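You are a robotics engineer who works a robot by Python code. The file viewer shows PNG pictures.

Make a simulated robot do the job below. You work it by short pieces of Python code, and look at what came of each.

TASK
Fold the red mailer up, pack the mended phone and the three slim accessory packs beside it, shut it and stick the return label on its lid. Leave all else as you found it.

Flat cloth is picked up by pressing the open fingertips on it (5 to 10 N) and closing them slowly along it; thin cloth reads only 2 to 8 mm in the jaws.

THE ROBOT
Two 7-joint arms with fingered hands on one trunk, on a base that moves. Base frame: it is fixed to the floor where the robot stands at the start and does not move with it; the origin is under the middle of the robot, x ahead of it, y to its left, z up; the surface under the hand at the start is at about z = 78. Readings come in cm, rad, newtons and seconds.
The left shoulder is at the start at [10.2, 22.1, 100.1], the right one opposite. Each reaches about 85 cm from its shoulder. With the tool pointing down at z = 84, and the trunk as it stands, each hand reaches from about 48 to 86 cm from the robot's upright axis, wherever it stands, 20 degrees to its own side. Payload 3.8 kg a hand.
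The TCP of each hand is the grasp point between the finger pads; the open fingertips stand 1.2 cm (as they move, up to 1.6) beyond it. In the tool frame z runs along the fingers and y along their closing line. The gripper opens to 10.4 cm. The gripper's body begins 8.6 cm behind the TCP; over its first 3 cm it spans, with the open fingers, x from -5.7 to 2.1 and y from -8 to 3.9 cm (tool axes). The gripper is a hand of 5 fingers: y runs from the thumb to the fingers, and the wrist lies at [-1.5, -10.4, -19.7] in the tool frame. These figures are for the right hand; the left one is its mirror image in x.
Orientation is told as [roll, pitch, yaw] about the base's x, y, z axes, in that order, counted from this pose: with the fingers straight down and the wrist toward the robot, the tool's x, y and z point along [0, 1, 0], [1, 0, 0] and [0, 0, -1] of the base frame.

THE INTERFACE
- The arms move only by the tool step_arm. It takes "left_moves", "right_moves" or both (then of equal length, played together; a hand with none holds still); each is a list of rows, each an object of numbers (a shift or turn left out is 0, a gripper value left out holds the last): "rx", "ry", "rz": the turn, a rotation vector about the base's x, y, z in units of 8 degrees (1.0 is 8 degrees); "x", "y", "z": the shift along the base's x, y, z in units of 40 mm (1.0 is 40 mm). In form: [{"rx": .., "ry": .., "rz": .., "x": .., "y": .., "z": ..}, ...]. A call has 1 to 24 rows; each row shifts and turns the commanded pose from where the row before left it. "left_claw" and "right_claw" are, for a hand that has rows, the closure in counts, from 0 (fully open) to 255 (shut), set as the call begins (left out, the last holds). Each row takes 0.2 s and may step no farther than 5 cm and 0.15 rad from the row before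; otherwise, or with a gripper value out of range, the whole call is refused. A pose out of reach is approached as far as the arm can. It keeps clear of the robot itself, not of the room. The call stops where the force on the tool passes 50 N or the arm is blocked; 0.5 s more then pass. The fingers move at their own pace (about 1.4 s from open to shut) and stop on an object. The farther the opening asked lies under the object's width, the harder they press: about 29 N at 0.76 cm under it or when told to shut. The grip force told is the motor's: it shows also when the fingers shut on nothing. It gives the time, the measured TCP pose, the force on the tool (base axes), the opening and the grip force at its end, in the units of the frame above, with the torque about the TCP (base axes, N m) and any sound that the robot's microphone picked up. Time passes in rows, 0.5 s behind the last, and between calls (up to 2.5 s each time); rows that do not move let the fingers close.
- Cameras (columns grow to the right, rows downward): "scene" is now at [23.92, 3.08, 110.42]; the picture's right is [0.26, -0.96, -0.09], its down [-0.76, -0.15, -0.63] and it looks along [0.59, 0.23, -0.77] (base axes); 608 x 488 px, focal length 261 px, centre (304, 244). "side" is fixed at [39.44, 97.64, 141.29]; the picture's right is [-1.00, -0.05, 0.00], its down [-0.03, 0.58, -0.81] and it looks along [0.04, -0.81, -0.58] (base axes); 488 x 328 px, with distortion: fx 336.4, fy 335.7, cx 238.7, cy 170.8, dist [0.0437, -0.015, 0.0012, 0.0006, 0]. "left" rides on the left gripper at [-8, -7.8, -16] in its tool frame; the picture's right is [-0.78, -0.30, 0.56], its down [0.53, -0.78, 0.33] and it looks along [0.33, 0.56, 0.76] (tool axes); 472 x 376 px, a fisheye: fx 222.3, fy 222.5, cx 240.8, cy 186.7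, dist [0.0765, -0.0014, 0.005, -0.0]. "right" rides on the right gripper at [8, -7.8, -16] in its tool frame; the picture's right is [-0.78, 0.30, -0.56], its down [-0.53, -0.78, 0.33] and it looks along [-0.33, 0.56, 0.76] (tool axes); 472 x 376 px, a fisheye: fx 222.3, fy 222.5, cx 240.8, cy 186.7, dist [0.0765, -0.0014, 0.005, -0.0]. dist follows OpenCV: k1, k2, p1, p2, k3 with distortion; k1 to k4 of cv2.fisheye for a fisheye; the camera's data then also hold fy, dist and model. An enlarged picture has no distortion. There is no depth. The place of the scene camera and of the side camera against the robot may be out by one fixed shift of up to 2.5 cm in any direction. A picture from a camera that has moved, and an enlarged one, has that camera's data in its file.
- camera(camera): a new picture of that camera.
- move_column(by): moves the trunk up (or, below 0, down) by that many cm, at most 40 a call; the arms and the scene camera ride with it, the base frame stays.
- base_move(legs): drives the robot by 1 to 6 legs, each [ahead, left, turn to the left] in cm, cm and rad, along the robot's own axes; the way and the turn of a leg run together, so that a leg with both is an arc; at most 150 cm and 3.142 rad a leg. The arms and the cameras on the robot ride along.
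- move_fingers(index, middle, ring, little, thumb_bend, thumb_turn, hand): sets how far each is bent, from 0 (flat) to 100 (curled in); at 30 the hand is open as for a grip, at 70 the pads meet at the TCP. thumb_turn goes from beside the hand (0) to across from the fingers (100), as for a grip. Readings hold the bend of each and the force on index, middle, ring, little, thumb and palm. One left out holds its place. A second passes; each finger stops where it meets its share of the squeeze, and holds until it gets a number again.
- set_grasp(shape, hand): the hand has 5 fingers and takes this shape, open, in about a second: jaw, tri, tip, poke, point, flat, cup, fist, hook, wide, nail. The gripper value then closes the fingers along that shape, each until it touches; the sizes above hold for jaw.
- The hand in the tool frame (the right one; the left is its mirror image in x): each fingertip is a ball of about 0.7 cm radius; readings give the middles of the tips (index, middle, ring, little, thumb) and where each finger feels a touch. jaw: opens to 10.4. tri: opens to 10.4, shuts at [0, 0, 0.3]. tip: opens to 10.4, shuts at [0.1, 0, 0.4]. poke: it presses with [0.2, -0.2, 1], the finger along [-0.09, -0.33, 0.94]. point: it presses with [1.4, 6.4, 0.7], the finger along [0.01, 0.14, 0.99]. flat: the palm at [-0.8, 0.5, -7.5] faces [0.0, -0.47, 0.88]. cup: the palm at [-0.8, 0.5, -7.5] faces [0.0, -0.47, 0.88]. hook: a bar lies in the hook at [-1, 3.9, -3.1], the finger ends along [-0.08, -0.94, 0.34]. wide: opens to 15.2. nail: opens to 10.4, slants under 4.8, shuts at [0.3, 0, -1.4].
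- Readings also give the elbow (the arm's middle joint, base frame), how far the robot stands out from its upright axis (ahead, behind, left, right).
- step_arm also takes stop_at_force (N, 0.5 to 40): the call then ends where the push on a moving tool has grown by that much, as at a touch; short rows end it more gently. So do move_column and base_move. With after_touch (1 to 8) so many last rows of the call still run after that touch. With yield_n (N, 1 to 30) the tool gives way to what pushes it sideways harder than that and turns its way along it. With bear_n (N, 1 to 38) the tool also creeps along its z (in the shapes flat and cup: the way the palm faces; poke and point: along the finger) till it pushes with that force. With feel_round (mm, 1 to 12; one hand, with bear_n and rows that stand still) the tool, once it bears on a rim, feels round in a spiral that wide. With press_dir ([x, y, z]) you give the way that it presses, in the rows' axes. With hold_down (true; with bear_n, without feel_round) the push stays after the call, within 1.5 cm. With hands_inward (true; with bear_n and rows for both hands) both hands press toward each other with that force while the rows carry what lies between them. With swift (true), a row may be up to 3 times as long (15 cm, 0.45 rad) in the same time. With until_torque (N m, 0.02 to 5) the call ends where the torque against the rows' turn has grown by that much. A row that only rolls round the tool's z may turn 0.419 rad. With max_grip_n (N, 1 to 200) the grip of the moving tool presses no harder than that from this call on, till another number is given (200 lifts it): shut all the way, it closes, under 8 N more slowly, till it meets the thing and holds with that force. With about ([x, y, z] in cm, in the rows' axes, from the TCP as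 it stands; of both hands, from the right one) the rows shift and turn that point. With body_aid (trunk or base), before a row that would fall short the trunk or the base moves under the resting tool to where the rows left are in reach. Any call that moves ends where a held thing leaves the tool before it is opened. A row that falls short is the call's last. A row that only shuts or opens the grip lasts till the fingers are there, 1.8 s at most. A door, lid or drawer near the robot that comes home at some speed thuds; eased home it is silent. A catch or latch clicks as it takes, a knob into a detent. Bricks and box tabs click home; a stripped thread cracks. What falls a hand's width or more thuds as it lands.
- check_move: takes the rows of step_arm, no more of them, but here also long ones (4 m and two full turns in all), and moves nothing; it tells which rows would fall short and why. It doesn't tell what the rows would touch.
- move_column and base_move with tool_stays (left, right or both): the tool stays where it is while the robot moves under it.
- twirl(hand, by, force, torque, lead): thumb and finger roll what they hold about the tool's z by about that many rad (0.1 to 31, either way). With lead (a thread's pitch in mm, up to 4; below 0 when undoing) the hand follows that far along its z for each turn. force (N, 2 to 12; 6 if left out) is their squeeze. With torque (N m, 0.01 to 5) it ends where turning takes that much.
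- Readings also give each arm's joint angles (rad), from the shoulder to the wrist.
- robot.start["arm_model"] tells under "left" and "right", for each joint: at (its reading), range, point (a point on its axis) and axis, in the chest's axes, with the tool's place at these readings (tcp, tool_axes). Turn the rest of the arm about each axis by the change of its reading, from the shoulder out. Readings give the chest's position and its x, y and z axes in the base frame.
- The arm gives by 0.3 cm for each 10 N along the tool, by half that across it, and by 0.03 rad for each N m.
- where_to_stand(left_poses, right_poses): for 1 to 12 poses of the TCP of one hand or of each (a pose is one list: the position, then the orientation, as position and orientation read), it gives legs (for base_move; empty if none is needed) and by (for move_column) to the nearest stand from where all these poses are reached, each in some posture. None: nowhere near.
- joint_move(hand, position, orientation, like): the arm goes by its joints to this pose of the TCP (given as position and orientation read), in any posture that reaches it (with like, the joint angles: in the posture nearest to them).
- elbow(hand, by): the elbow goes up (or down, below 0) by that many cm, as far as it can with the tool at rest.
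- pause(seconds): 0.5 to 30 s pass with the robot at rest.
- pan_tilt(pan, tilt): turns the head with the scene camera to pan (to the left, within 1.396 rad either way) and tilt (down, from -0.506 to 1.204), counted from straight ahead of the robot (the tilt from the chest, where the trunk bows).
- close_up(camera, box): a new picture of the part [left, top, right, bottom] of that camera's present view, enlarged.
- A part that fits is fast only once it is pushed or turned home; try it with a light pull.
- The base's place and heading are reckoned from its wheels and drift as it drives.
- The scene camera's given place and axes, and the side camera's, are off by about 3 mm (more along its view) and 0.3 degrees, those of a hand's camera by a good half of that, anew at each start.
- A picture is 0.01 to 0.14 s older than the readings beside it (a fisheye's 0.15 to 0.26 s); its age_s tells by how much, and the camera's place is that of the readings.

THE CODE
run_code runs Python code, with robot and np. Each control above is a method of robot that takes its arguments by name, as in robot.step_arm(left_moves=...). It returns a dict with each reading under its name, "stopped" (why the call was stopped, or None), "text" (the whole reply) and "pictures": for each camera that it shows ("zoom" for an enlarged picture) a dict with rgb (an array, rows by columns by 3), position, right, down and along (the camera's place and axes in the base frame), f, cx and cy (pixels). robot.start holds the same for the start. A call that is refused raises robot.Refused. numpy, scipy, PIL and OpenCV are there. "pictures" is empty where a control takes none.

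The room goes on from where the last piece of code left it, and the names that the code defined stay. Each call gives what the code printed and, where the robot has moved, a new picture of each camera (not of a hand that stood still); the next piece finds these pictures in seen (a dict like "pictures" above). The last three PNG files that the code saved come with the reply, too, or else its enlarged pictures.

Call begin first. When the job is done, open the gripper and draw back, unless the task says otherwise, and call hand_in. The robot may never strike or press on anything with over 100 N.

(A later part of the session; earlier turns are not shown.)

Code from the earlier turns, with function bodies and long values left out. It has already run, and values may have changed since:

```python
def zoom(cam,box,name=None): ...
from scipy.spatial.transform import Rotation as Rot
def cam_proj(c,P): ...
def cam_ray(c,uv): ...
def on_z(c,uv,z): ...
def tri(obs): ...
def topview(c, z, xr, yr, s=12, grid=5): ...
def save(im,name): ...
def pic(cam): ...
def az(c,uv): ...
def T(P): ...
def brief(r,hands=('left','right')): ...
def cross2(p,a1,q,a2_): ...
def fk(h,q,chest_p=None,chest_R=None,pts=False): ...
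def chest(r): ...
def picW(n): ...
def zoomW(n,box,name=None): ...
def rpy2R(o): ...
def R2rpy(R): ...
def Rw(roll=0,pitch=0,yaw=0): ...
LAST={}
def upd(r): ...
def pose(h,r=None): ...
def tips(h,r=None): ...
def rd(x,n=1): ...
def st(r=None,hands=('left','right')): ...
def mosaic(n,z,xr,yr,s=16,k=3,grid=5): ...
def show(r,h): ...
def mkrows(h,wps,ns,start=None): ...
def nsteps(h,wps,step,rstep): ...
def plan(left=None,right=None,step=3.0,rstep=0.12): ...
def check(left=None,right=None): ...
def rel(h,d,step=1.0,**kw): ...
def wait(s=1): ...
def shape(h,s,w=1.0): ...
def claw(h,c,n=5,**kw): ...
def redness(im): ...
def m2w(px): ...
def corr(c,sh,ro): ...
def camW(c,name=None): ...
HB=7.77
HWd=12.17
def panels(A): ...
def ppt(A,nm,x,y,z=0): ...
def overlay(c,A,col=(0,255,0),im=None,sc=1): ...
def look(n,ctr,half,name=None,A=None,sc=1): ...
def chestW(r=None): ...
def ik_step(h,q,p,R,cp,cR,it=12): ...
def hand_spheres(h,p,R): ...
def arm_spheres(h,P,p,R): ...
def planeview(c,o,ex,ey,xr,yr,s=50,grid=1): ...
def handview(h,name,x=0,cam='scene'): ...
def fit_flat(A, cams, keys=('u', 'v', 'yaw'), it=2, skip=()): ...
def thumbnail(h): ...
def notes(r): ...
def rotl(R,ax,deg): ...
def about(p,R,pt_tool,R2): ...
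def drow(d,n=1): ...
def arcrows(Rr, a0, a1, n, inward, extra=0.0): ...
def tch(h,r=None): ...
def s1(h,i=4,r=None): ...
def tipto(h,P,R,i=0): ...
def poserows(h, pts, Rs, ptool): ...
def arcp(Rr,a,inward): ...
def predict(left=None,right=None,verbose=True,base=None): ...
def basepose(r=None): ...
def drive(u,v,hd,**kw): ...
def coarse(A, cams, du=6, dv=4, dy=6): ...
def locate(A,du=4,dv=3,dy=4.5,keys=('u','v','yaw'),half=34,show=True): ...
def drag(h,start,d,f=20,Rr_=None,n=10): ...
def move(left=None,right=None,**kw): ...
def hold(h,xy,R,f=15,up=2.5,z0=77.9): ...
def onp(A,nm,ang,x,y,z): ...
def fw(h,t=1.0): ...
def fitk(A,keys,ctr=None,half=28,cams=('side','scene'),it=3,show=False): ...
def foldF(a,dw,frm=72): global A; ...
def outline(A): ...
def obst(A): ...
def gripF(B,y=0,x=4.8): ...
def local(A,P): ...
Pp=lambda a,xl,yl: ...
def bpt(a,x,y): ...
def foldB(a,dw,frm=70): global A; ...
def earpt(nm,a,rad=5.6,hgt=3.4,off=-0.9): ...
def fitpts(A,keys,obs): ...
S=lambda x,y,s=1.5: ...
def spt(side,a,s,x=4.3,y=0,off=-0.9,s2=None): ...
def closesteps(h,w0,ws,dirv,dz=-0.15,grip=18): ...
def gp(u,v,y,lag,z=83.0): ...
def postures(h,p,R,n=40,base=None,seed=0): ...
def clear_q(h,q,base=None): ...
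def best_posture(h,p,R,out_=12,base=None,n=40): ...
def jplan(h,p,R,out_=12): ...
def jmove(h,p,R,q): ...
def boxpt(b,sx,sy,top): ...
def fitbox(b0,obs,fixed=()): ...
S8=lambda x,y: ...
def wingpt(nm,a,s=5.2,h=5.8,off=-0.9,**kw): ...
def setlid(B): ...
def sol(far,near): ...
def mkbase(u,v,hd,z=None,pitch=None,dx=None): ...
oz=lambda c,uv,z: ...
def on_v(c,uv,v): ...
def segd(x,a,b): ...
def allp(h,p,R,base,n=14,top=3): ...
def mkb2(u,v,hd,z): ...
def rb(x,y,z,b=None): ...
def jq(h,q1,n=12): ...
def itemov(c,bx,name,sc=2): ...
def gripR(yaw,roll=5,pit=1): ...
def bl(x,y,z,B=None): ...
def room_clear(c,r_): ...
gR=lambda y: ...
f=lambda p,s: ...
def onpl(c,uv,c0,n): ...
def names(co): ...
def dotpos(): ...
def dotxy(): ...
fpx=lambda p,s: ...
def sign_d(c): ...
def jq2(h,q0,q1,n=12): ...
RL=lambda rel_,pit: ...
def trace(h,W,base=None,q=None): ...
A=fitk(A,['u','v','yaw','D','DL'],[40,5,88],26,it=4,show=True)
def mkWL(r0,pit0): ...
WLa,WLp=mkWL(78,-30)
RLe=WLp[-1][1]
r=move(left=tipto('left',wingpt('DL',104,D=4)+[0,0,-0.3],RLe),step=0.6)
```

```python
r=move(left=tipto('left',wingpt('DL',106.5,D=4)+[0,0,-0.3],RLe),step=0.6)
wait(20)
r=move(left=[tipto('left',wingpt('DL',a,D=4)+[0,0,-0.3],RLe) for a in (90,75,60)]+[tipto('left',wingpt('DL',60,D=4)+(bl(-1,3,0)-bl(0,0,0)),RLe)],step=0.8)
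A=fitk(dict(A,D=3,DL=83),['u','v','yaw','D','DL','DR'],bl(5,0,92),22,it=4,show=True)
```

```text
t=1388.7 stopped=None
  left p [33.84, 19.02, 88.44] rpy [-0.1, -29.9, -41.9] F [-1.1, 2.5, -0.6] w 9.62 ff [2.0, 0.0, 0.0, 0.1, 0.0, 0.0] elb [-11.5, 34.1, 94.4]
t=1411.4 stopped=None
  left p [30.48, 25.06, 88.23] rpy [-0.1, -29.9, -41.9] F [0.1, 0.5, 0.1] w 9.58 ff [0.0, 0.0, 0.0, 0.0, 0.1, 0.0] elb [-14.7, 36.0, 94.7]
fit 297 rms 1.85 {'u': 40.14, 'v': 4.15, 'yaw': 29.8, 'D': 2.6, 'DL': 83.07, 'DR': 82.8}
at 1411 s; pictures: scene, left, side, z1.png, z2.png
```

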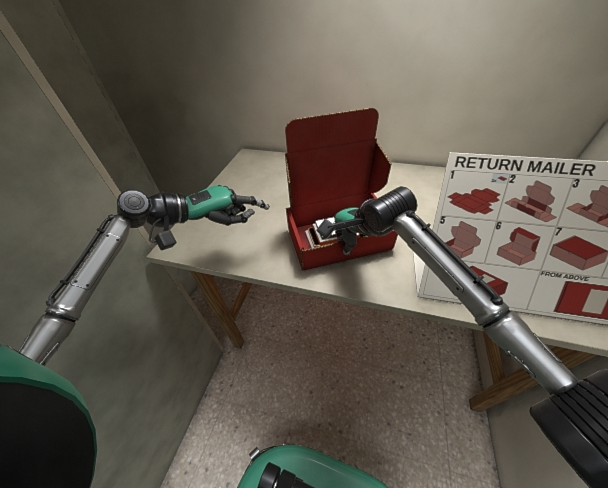

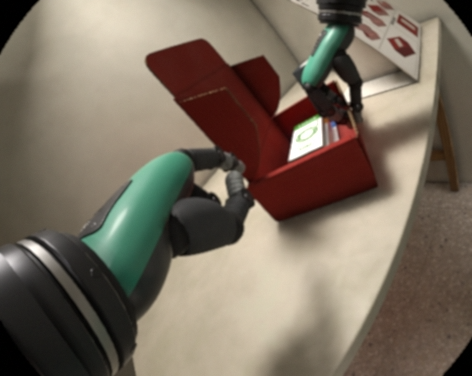

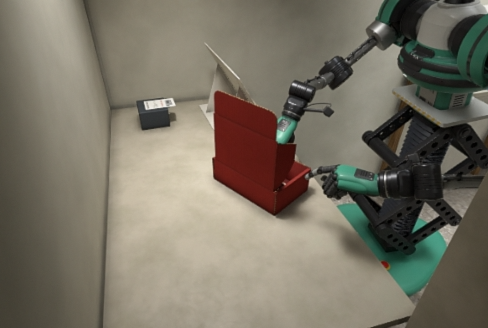

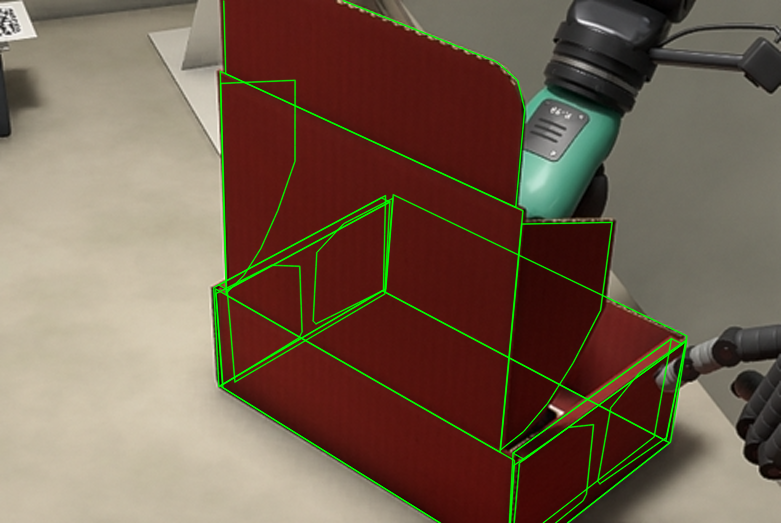

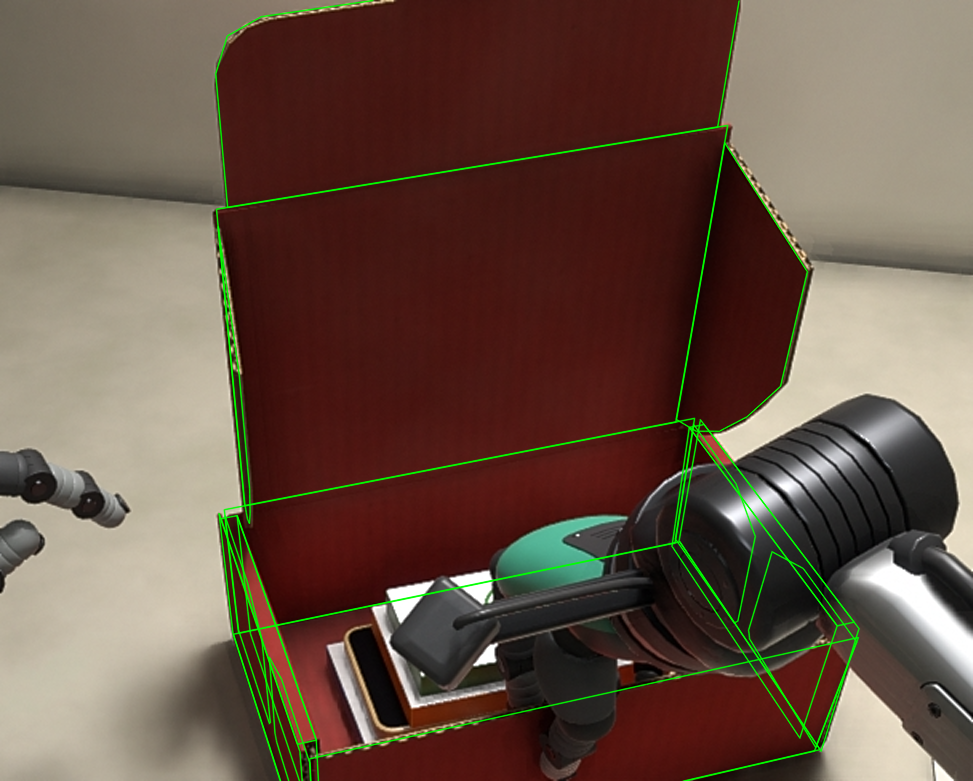

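```python
print(HB,HWd)
yb=A['yaw']; Rz=lambda d: Rot.from_euler('z',d,degrees=True).as_matrix(); Ry=lambda d: Rot.from_euler('y',d,degrees=True).as_matrix()
Rhs=np.array([[0,0,1],[0,-1,0],[1,0,0.]])   # columns: tool x up, y right, z ahead
print(np.linalg.det(Rhs))
RH=Rz(yb)@Ry(-7)@Rz(38)@Rhs
def Tpt(th,s=5.6,y=2.0,D=2.6,off=-0.9): return ppt(dict(A,D=D,T=th),'T',s,y,off)
print(rd(local(A,Tpt(0))),rd(local(A,Tpt(90))),rd(local(A,ppt(A,'D',12.2,0,0.9))))
RT=Rw(0,0,yb-88)
tipR=np.array([1.42,6.31,0.0]); tipL=np.array([-1.42,6.31,0.0])
bs=mkbase(-15,-5,-5,117)
pB=ppt(A,'D',12.2,0,0.9)-RH@tipR
o=best_posture('right',pB,RH,base=bs); print(rd(pB),rd(o[1],2),rd(o[2]),{k:round(float(v),1) for k,v in o[3].items() if v<8})
for th in (0,90):
    o=best_posture('left',Tpt(th)-RT@tipL,RT,base=bs); print(rd(Tpt(th)-RT@tipL),rd(o[1],2),rd(o[2]),{k:round(float(v),1) for k,v in o[3].items() if v<8})
```

```text
7.77 12.17
1.0
[8.4, 2.0, 28.5] [2.0, 2.0, 23.6] [6.8, 0.0, 20.0]
[40.4, 10.0, 96.3] [0.33, -0.16, -0.63, 1.49, -0.41, -0.07, 1.97] [-4.2, -21.7, 89.2] {}
[44.4, 16.2, 106.7] [1.2, 0.72, -0.44, 1.41, 1.34, -1.67, -0.52] [13.7, 33.1, 108.1] {}
[38.8, 13.0, 101.9] [0.9, 0.74, -0.31, 1.75, 1.3, -1.64, -0.38] [10.0, 34.2, 102.8] {}
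at 1411 s; pictures: none, as the robot has not moved
```

```python
setlid(A)
r=claw('right',190,5,max_grip_n=200); st(r,('right',))
p,R=pose('right'); r=move(right=[(p+[0,0,7],R),(bl(-14,0,93),R)],step=1.5)
WL0=[(np.array([31,26,98]),Rw(0,-15,-45)),(bl(8,20,108),Rw(0,0,yb-80))]
predict(left=WL0); r=move(left=WL0,step=2,rstep=0.1)
drive(-16,-5,-5,tool_stays='both'); print(LAST['left_joint angles'],LAST['right_joint angles'])
shape('right','point',2)
A=fitk(A,['u','v','yaw','D'],bl(5,0,92),22,it=4)
```

```text
t=1413.5 stopped=None
  right p [32.61, 1.07, 82.16] rpy [-0.4, -0.2, 32.9] F [0.1, -0.3, 0.4] w 2.59 ff [0.1, 0.0, 0.0, 0.0, 0.1, 0.0] elb [0.4, -28.0, 97.8]
t=1416.0 stopped=None
  right p [28.21, -2.72, 93.13] rpy [-0.4, -0.3, 32.9] F [0.0, 0.0, -0.1] w 2.59 ff [0.0, 0.0, 0.0, 0.0, 0.1, 0.1] elb [1.2, -33.2, 99.8]
 pred left err 0.001 q [1.28, 0.81, -0.44, 1.21, 1.35, -1.66, -0.61] elb [3.4, 35.1, 110.7] {'part': 5.2, 'lid': 9.0}
 pred arm-arm 23.3
t=1419.4 stopped=None
  left p [37.32, 25.67, 107.86] rpy [0.4, -0.1, -50.1] F [-0.2, 0.5, 0.0] w 9.58 ff [0.0, 0.1, 0.1, 0.1, 0.1, 0.1] elb [3.4, 35.0, 110.2]
t=1422.1 stopped=None
  left p [37.46, 25.46, 107.85] rpy [0.4, -0.1, -50.1] F [-0.4, 0.7, -1.6] w 9.58 ff [0.0, 0.0, 0.0, 0.1, 0.0, 0.0] elb [6.3, 40.3, 107.9]
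  right p [28.4, -2.65, 93.16] rpy [-0.5, -0.3, 32.9] F [-0.1, 0.0, -0.1] w 2.59 ff [0.1, 0.1, 0.1, 0.0, 0.0, 0.0] elb [7.3, -35.3, 96.8]
base [-15.6, -4.5, -4.4]
[0.942, 1.019, -0.208, 1.67, 1.494, -1.669, -0.421] [0.873, 0.311, -0.913, 2.037, 0.562, -1.573, 0.504]
fit 398 rms 1.65 {'u': 40.17, 'v': 4.14, 'yaw': 30.14, 'D': 2.87}
at 1426 s; pictures: scene, right, left, side, 1245_zoom.png, 1247_zoom.png
```

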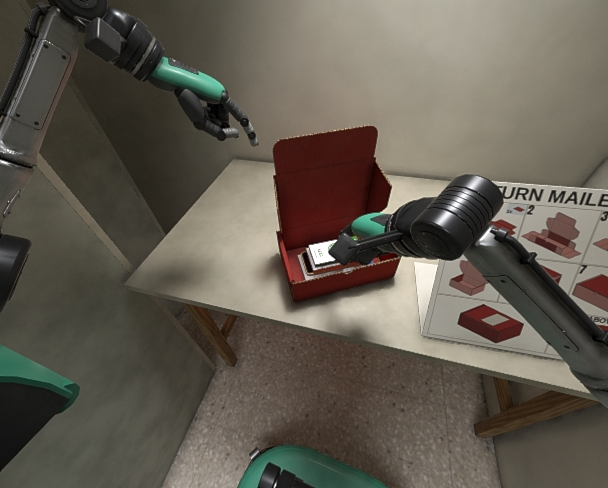

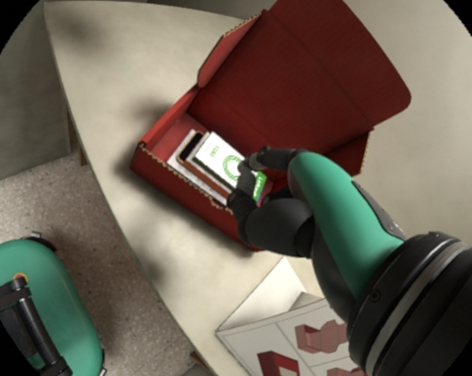

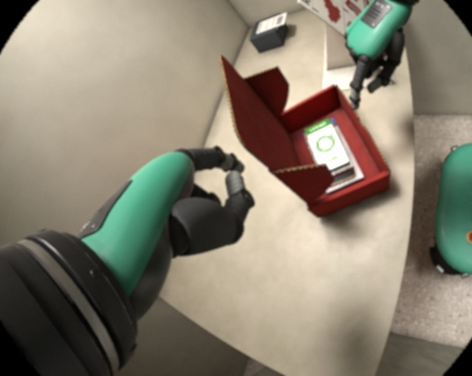

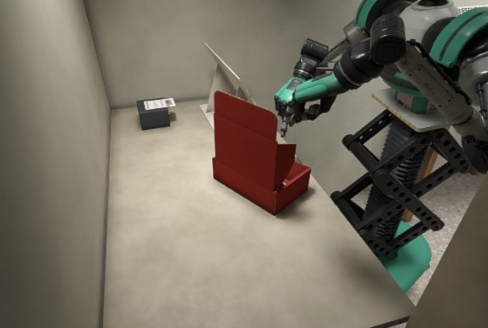

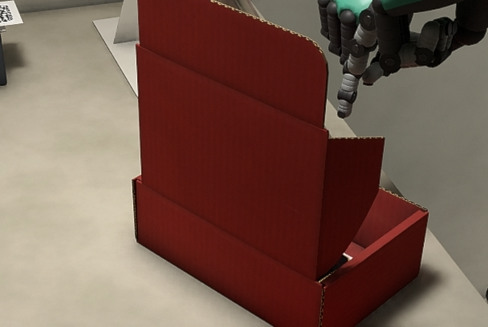

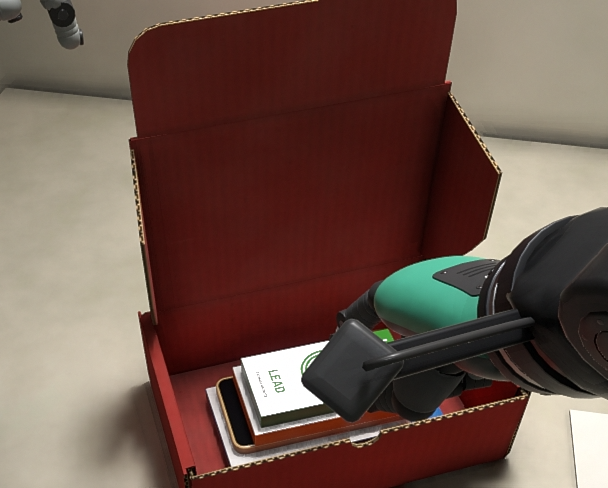

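```python
yb=A['yaw']; RH=Rz(yb)@Ry(-7)@Rz(38)@Rhs
def slerpR(Ra,Rb,t): return Rot.from_rotvec(Rot.from_matrix(Rb@Ra.T).as_rotvec()*t).as_matrix()@Ra
p,R=pose('right'); t0=tips('right')[0]; t1=bl(-1,0,98.3)
WH=[tipto('right',t0+(t1-t0)*t,slerpR(R,RH,t)) for t in (0.25,0.5,0.75,1)]+[tipto('right',ppt(A,'D',12.2,0,1.6),RH)]
setlid(None); trace('right',WH); check(right=WH); predict(right=WH)
```

```text
[29.3, -1.1, 92.8] e0.00 elb [2.0, -37.0, 93.0] wr [20.0, -14.0, 108.0] [0.6, 0.4, -0.8, 2.1, 0.6, -1.2, 0.7] {'sign': 7.9}
[30.4, 1.2, 93.1] e0.00 elb [-4.0, -35.0, 90.0] wr [19.0, -16.0, 102.0] [0.4, 0.3, -0.6, 2.1, 0.5, -0.9, 0.8] {'sign': 6.9}
[31.9, 3.8, 94.3] e0.00 elb [-9.0, -30.0, 88.0] wr [18.0, -13.0, 97.0] [0.2, 0.1, -0.6, 2.0, 0.5, -0.5, 0.9] {'sign': 7.7}
[33.6, 6.2, 96.4] e0.00 elb [-12.0, -23.0, 88.0] wr [17.0, -8.0, 92.0] [0.1, -0.1, -0.6, 1.8, 0.5, -0.1, 1.0] {}
[39.7, 9.7, 96.3] e0.00 elb [-6.0, -20.0, 89.0] wr [23.0, -5.0, 92.0] [0.3, -0.2, -0.6, 1.5, 0.5, -0.1, 1.0] {}
every row is in reach
right fingertips at the last pose, as now bent (base frame): [[40.5, 21.5, 98.0], [33.4, 16.3, 94.6], [33.2, 16.0, 93.0], [33.3, 15.7, 91.8], [37.1, 18.9, 97.9]]
 pred right err 0.000 q [0.28, -0.19, -0.57, 1.52, 0.51, -0.07, 0.99] elb [-5.6, -20.5, 89.0] {'table': 9.0, 'sign': 6.9}
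 pred arm-arm 25.9
at 1426 s; pictures: scene, side
```

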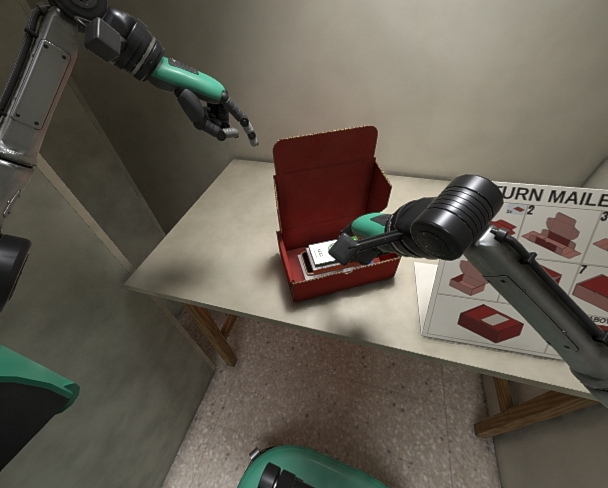

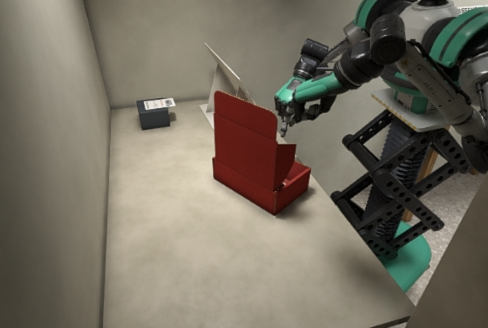

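```python
RH=Rz(yb)@Ry(-6)@Rz(47)@Rhs
WH=[tipto('right',t0+(t1-t0)*t,slerpR(R,RH,t)) for t in (0.25,0.5,0.75,1)]+[tipto('right',ppt(A,'D',12.2,0,1.5),RH)]
for w in WH: r=move(right=w,step=1.5,rstep=0.1)
print(LAST['right_joint angles'],rd(local(A,tips('right')[0])))
WLt=[tipto('left',Tpt(0,y=14,off=-2.2),RT),tipto('left',Tpt(0,y=2,off=-1.8),RT)]
predict(left=WLt); r=move(left=WLt,step=1.2,rstep=0.08); print(rd(local(A,tips('left')[0])))
look('side',bl(6,0,100),18,'a.png',A,sc=2);
```

```text
t=1427.0 stopped=None
  right p [29.22, -1.29, 92.8] rpy [22.2, -8.6, 23.2] F [-0.5, -0.2, -0.3] w 9.59 ff [0.1, 0.0, 0.0, 0.0, 0.0, 0.0] elb [1.7, -37.0, 93.5]
t=1428.3 stopped=None
  right p [30.49, 0.63, 93.36] rpy [46.4, -12.3, 11.1] F [-0.1, -0.2, -0.1] w 9.59 ff [0.0, 0.0, 0.1, 0.1, 0.0, 0.0] elb [-3.1, -35.8, 90.1]
t=1429.8 stopped=None
  right p [31.86, 3.02, 94.46] rpy [70.5, -10.9, -2.2] F [-0.1, -0.2, -0.4] w 9.59 ff [0.1, 0.0, 0.0, 0.1, 0.0, 0.0] elb [-7.1, -32.3, 88.5]
t=1431.4 stopped=None
  right p [33.25, 5.25, 96.36] rpy [94.5, -4.4, -12.9] F [0.4, -0.3, -0.5] w 9.59 ff [0.0, 0.1, 0.1, 0.0, 0.1, 0.0] elb [-8.4, -29.8, 87.8]
t=1432.7 stopped=None
  right p [39.47, 8.8, 96.32] rpy [94.1, -4.6, -12.8] F [-1.2, 0.8, -0.4] w 9.59 ff [0.0, 0.0, 0.1, 0.0, 0.0, 0.0] elb [-1.6, -27.2, 89.4]
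[0.449, 0.042, -0.719, 1.531, 0.908, -0.093, 0.897] [6.2, 0.0, 20.0]
 pred left err 0.000 q [1.24, 0.69, -0.47, 1.34, 1.33, -1.66, -0.55] elb [14.0, 32.7, 108.7] {'part': 6.5}
 pred arm-arm 20.7
t=1436.0 stopped=None
  left p [44.98, 16.85, 106.67] rpy [-0.3, 0.1, -58.2] F [-0.0, -0.6, 0.5] w 9.58 ff [0.0, 0.0, 0.0, 0.0, 0.0, 0.0] elb [13.8, 33.1, 108.4]
[9.3, 2.4, 28.4]
at 1436 s; pictures: scene, right, left, side, a.png
```

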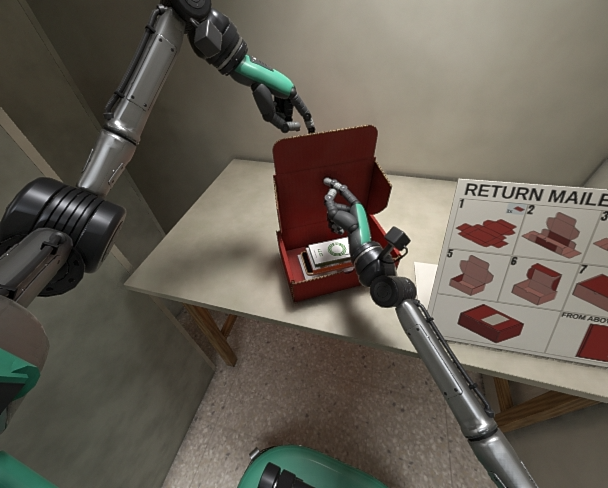

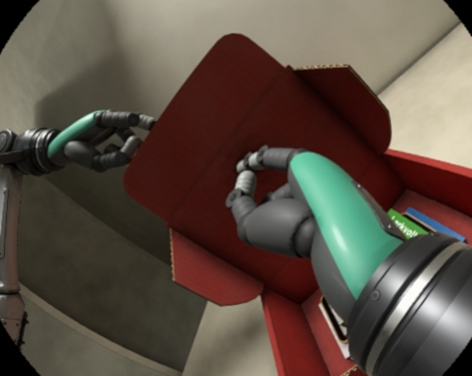

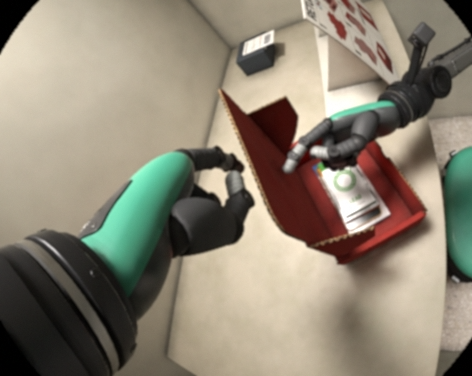

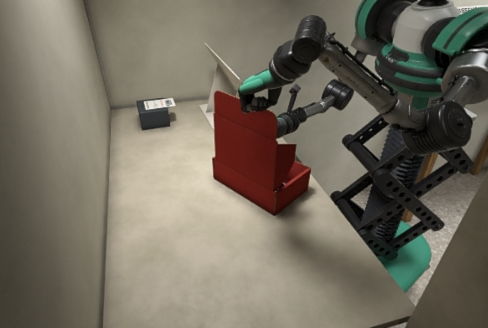

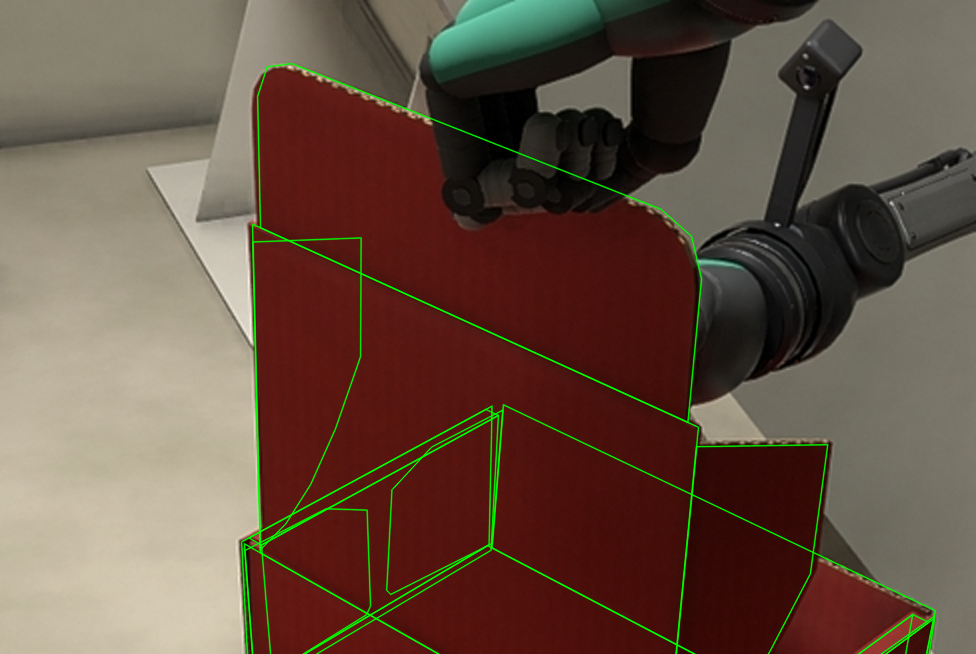

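```python
WT=[tipto('left',Tpt(th,y=1,D=d),RT) for th,d in [(0,3),(3,5.5),(15,6),(30,6),(45,6)]]
r=move(left=WT,step=0.5,stop_at_force=6); st(r,('right',))
B=fitk(dict(A,D=6,T=45),['u','v','yaw','D','T'],bl(5,0,95),22,it=4,show=True)
```

```text
t=1439.7 stopped=None
  left p [40.5, 12.4, 105.58] rpy [0.4, -0.5, -57.5] F [3.0, 3.0, 1.7] w 0.0 ff [4.7, 0.1, 0.0, 0.1, 0.0, 0.0] elb [11.8, 34.0, 106.0]
t=1439.7 stopped=None
  right p [39.39, 8.45, 96.15] rpy [94.1, -4.2, -13.3] F [-4.4, -2.7, -2.2] w 9.59 ff [6.0, 0.1, 0.0, 0.1, 0.0, 0.1] elb [-1.6, -26.9, 89.2]
fit 332 rms 1.83 {'u': 42.64, 'v': 5.44, 'yaw': 29.62, 'D': 18.81, 'T': 19.55}
at 1440 s; pictures: scene, left, side, z1.png, z2.png
```

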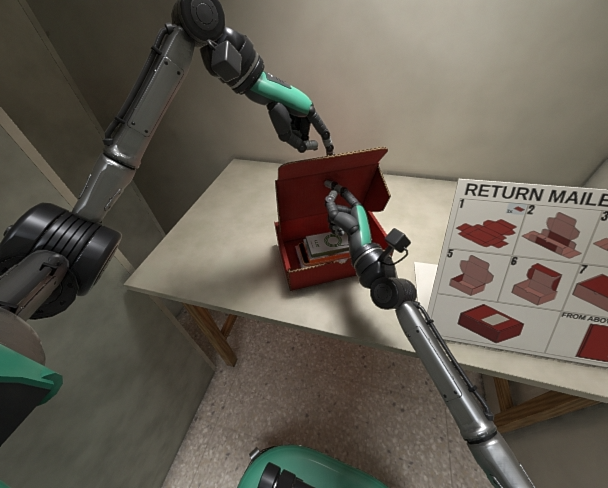

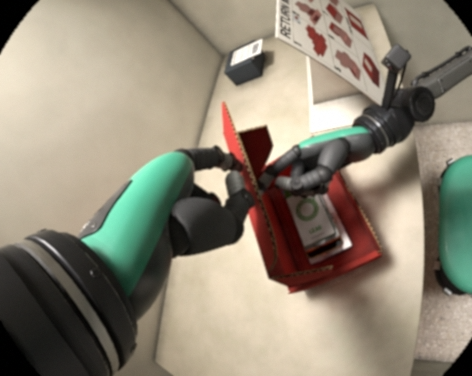

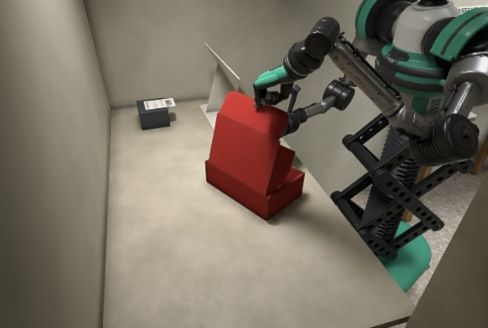

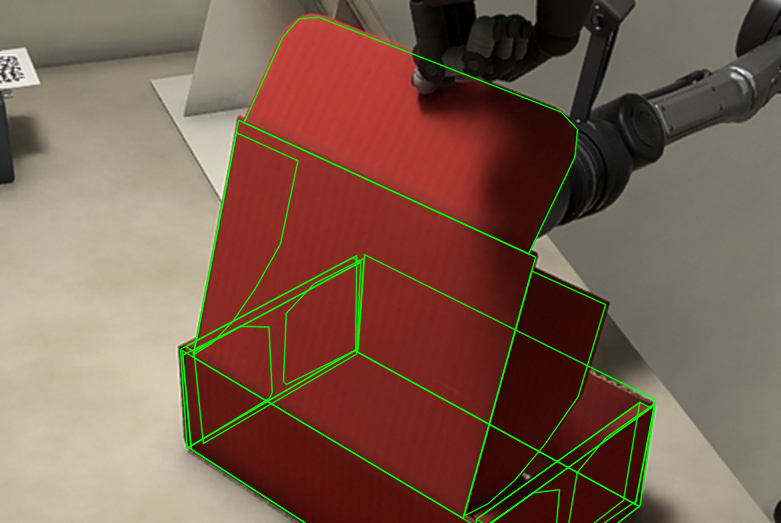

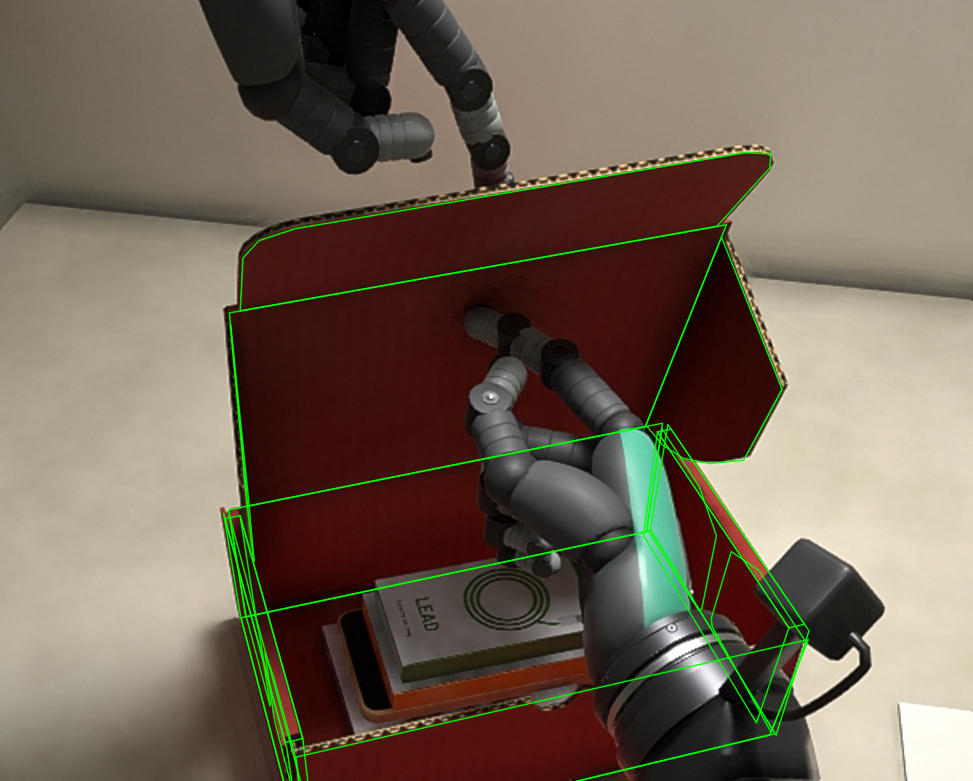

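```python
A=dict(B)
def inpanel(B,nm,P):
    return np.linalg.solve(panels(B)[nm][0],np.r_[P,1])[:3]
print('left tip on T',rd(inpanel(A,'T',tips('left')[0])),'right tip on lid',rd(inpanel(A,'D',tips('right')[0])))
WT=[tipto('left',Tpt(th,s=5.7,y=0.8,D=19),RT) for th in (28,38,48,58)]
r=move(left=WT,step=0.4,stop_at_force=6); st(r,('right',))
B=fitk(dict(A,D=19,T=56),['u','v','yaw','D','T'],bl(5,0,95),22,it=4,show=True)
print('left tip on T',rd(inpanel(B,'T',tips('left')[0])),'right tip on lid',rd(inpanel(B,'D',tips('right')[0])))
```

```text
left tip on T [6.0, 0.7, -0.8] right tip on lid [12.8, -0.0, 1.1]
t=1442.2 stopped=None
  left p [38.36, 11.17, 102.82] rpy [-0.2, -0.3, -58.6] F [2.9, 0.3, 3.0] w 9.59 ff [3.8, 0.0, 0.0, 0.0, 0.1, 0.0] elb [10.2, 34.7, 104.1]
t=1442.2 stopped=None
  right p [39.32, 8.71, 96.07] rpy [94.0, -4.3, -13.0] F [-1.9, -2.0, -2.3] w 0.0 ff [4.0, 0.1, 0.1, 0.0, 0.0, 0.0] elb [-1.9, -27.2, 89.3]
fit 351 rms 1.55 {'u': 43.6, 'v': 5.87, 'yaw': 28.21, 'D': 21.59, 'T': 49.56}
left tip on T [6.5, 0.9, -0.5] right tip on lid [13.2, 0.1, 1.2]
at 1442 s; pictures: scene, right, left, side, z1.png, z2.png
```

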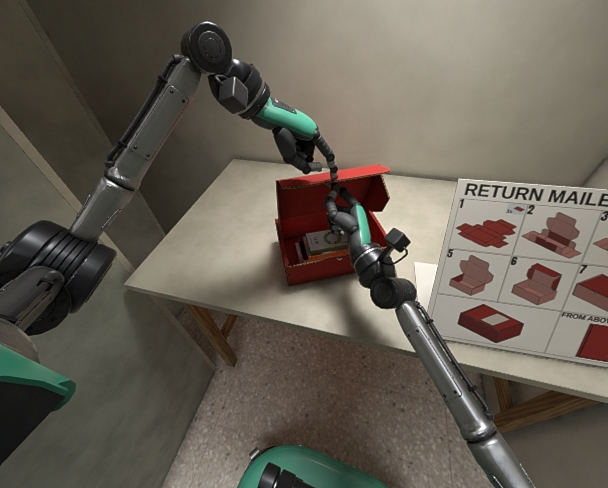

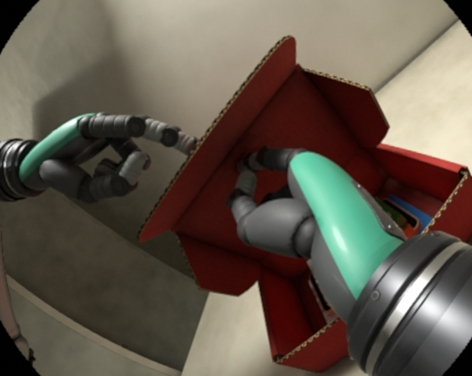

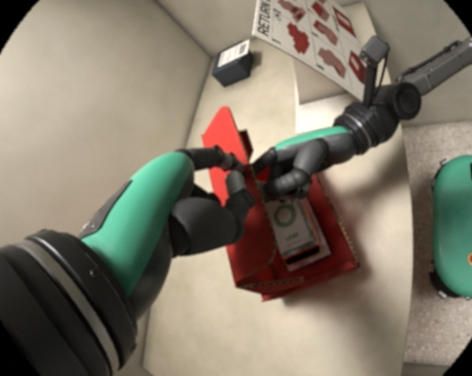

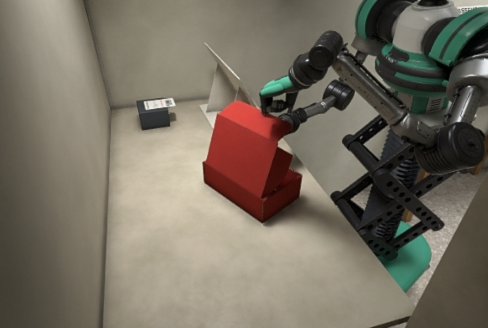

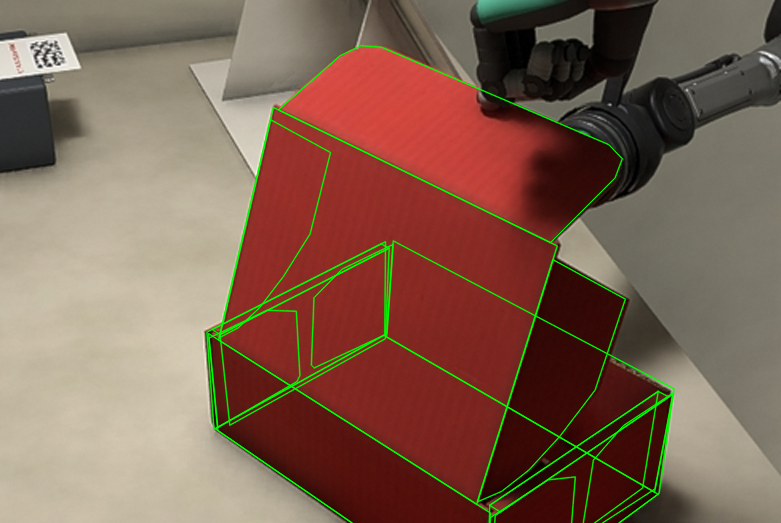

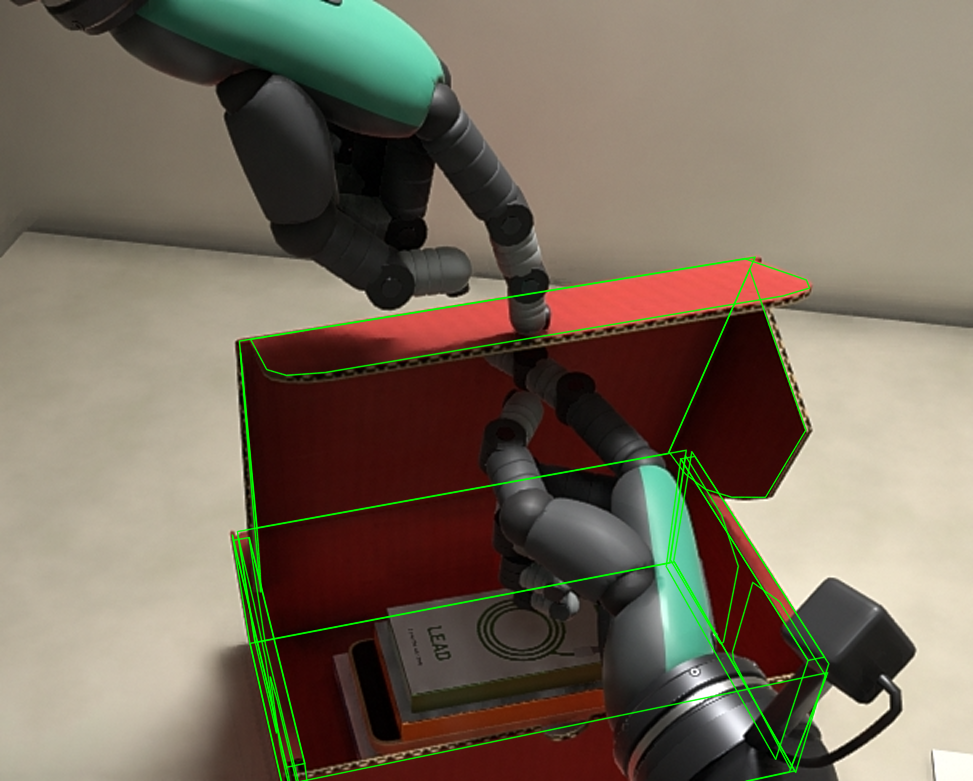

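```python
A=dict(B)
WT=[tipto('left',Tpt(th,s=s_,y=0.8,D=21.6,off=-0.7),RT) for th,s_ in ((58,6.1),(66,5.7),(71,5.5))]
r=move(left=WT,step=0.4,stop_at_force=6); st(r,('right',))
B=fitk(dict(A,T=69),['u','v','yaw','D','T'],bl(5,0,95),22,it=4)
print('left tip on T',rd(inpanel(B,'T',tips('left')[0])),'right tip on lid',rd(inpanel(B,'D',tips('right')[0])))
A=dict(B); sT=inpanel(B,'T',tips('left')[0]); sD=inpanel(B,'D',tips('right')[0])
Ds=np.linspace(A['D'],8,5)[1:]
WT=[tipto('left',ppt(dict(A,D=d,T=A['T']+2*(i+1)),'T',*sT),RT) for i,d in enumerate(Ds)]
WB=[tipto('right',ppt(dict(A,D=d),'D',sD[0]-0.2*(i+1),sD[1],sD[2]),RH) for i,d in enumerate(Ds)]
r=move(left=WT,right=WB,step=0.4)
B=fitk(dict(A,D=9,T=A['T']+8),['u','v','yaw','D','T'],bl(5,0,95),22,it=5,show=True)
print('left tip on T',rd(inpanel(B,'T',tips('left')[0])),'right tip on lid',rd(inpanel(B,'D',tips('right')[0])))
```

```text
t=1444.1 stopped=None
  left p [38.61, 11.27, 100.75] rpy [-0.1, 0.1, -58.9] F [-1.7, -0.4, 4.7] w 0.0 ff [3.9, 0.0, 0.1, 0.1, 0.1, 0.0] elb [10.2, 34.6, 103.6]
t=1444.1 stopped=None
  right p [39.35, 8.59, 96.44] rpy [94.1, -4.6, -12.9] F [-0.0, 0.9, 0.1] w 0.0 ff [0.0, 0.0, 0.1, 0.0, 0.0, 0.0] elb [-1.7, -27.5, 89.6]
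fit 336 rms 1.61 {'u': 43.6, 'v': 5.87, 'yaw': 28.31, 'D': 20.54, 'T': 70.76}
left tip on T [6.0, 0.8, -0.5] right tip on lid [13.6, 0.2, 1.5]
t=1447.0 stopped=None
  left p [41.33, 12.74, 101.72] rpy [-0.1, 0.0, -58.2] F [-1.4, -1.1, 2.6] w 0.0 ff [3.4, 0.0, 0.0, 0.0, 0.0, 0.0] elb [11.3, 33.9, 104.6]
  right p [41.79, 10.08, 96.69] rpy [93.9, -4.2, -13.4] F [-0.8, -0.2, 0.1] w 0.0 ff [0.2, 0.0, 0.0, 0.1, 0.0, 0.0] elb [0.7, -25.5, 90.6]
fit 335 rms 1.53 {'u': 43.63, 'v': 5.93, 'yaw': 28.04, 'D': 9.29, 'T': 77.56}
left tip on T [5.8, 0.8, -0.3] right tip on lid [12.8, 0.3, 1.4]
at 1447 s; pictures: scene, right, left, side, z1.png, z2.png
```

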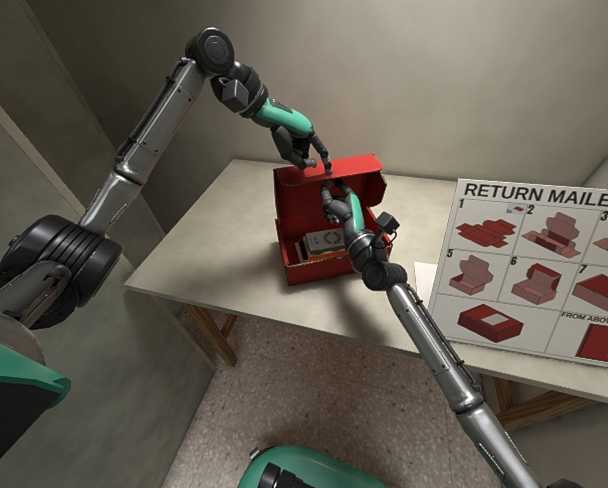

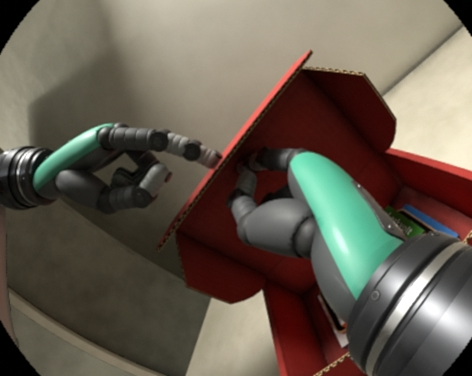

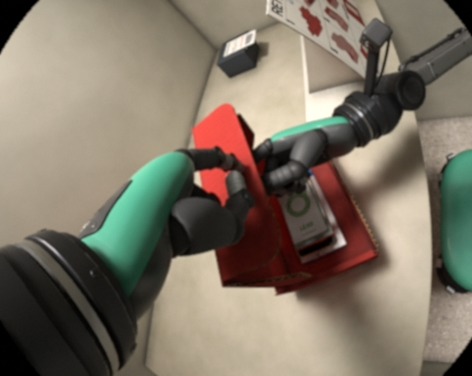

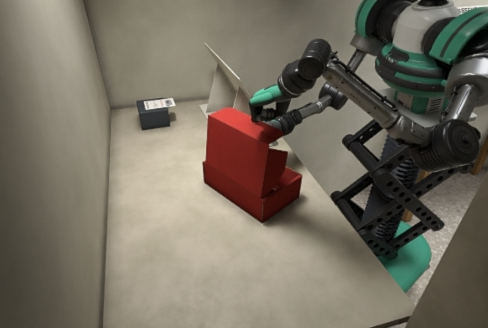

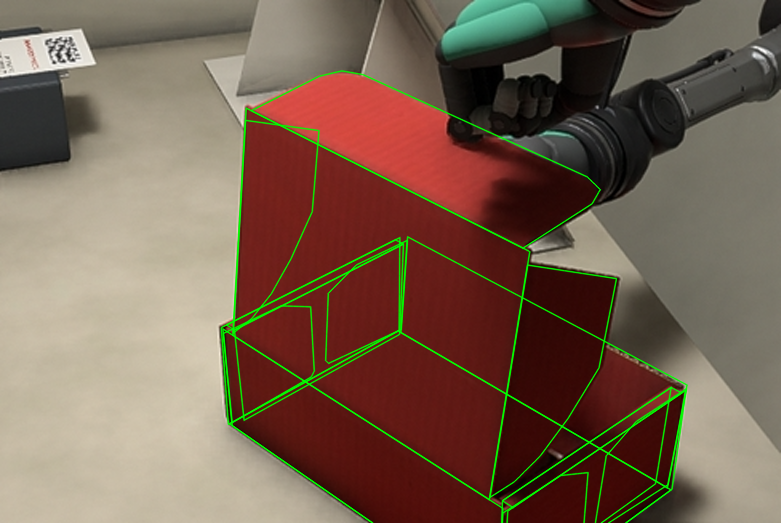

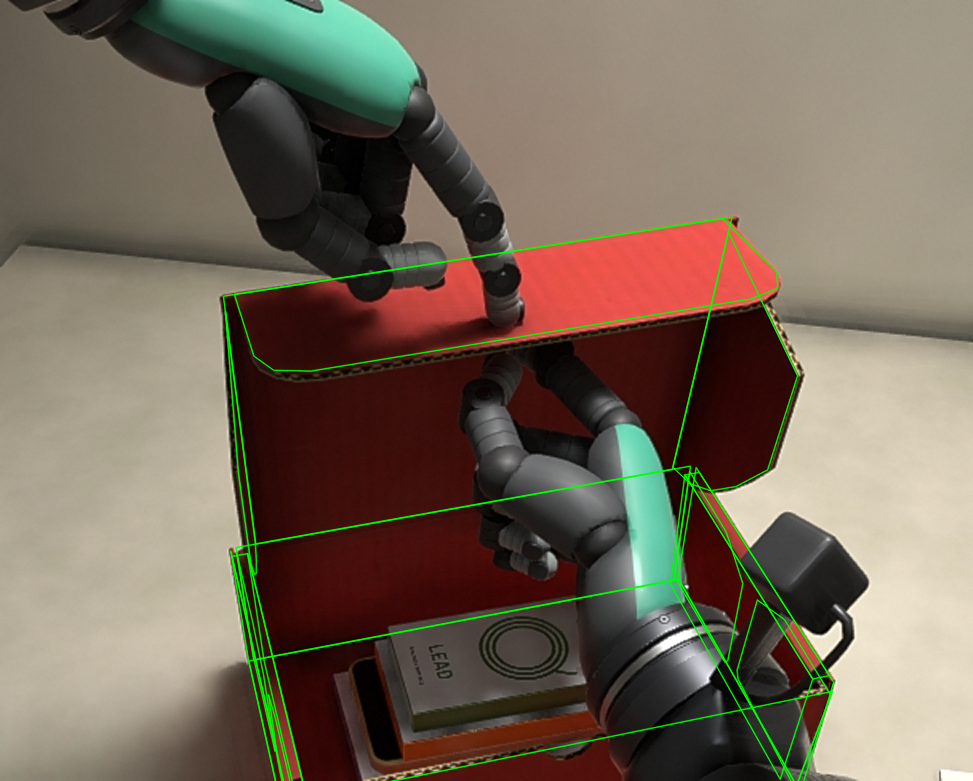

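```python
A=dict(B); sT=inpanel(B,'T',tips('left')[0]); sD=inpanel(B,'D',tips('right')[0])
r=move(right=tipto('right',ppt(A,'D',11.0,0,1.6),RH),step=0.5)
r=move(left=tipto('left',ppt(dict(A,D=8,T=88.5),'T',*sT),RT),step=0.3,stop_at_force=5)
B=fitk(dict(A,D=8,T=89),['D','T'],bl(5,0,95),22,it=4)
wait(18); st(r,('left',))
r=move(left=[tipto('left',ppt(dict(A,D=8,T=th),'T',*sT),RT) for th in (78,66,54)]+[tipto('left',ppt(dict(A,D=8,T=54),'T',*sT)+[0,0,2],RT)],step=0.6)
B=fitk(dict(A,D=6,T=66),['u','v','yaw','D','T'],bl(5,0,95),22,it=5,show=True)
```

```text
t=1448.5 stopped=None
  right p [42.06, 9.68, 94.8] rpy [93.9, -4.2, -12.9] F [0.2, -0.2, 0.1] w 0.0 ff [0.0, 0.0, 0.0, 0.0, 0.0, 0.0] elb [2.2, -27.8, 91.5]
t=1449.6 stopped=None
  left p [41.56, 12.84, 101.14] rpy [-0.1, 0.1, -58.1] F [-2.3, 0.8, 3.7] w 0.0 ff [3.5, 0.0, 0.0, 0.1, 0.0, 0.0] elb [11.2, 34.1, 104.4]
fit 345 rms 1.65 {'D': 9.46, 'T': 84.37}
t=1449.6 stopped=None
  left p [41.56, 12.84, 101.14] rpy [-0.1, 0.1, -58.1] F [-2.3, 0.8, 3.7] w 0.0 ff [3.5, 0.0, 0.0, 0.1, 0.0, 0.0] elb [11.2, 34.1, 104.4]
t=1470.4 stopped=None
  left p [42.43, 13.38, 106.11] rpy [0.2, 0.3, -58.1] F [0.1, 0.8, 0.4] w 0.0 ff [0.0, 0.0, 0.0, 0.1, 0.1, 0.0] elb [13.2, 32.4, 106.9]
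fit 367 rms 1.58 {'u': 43.64, 'v': 5.96, 'yaw': 27.89, 'D': 8.95, 'T': 65.84}
at 1470 s; pictures: scene, right, left, side, z1.png, z2.png
```

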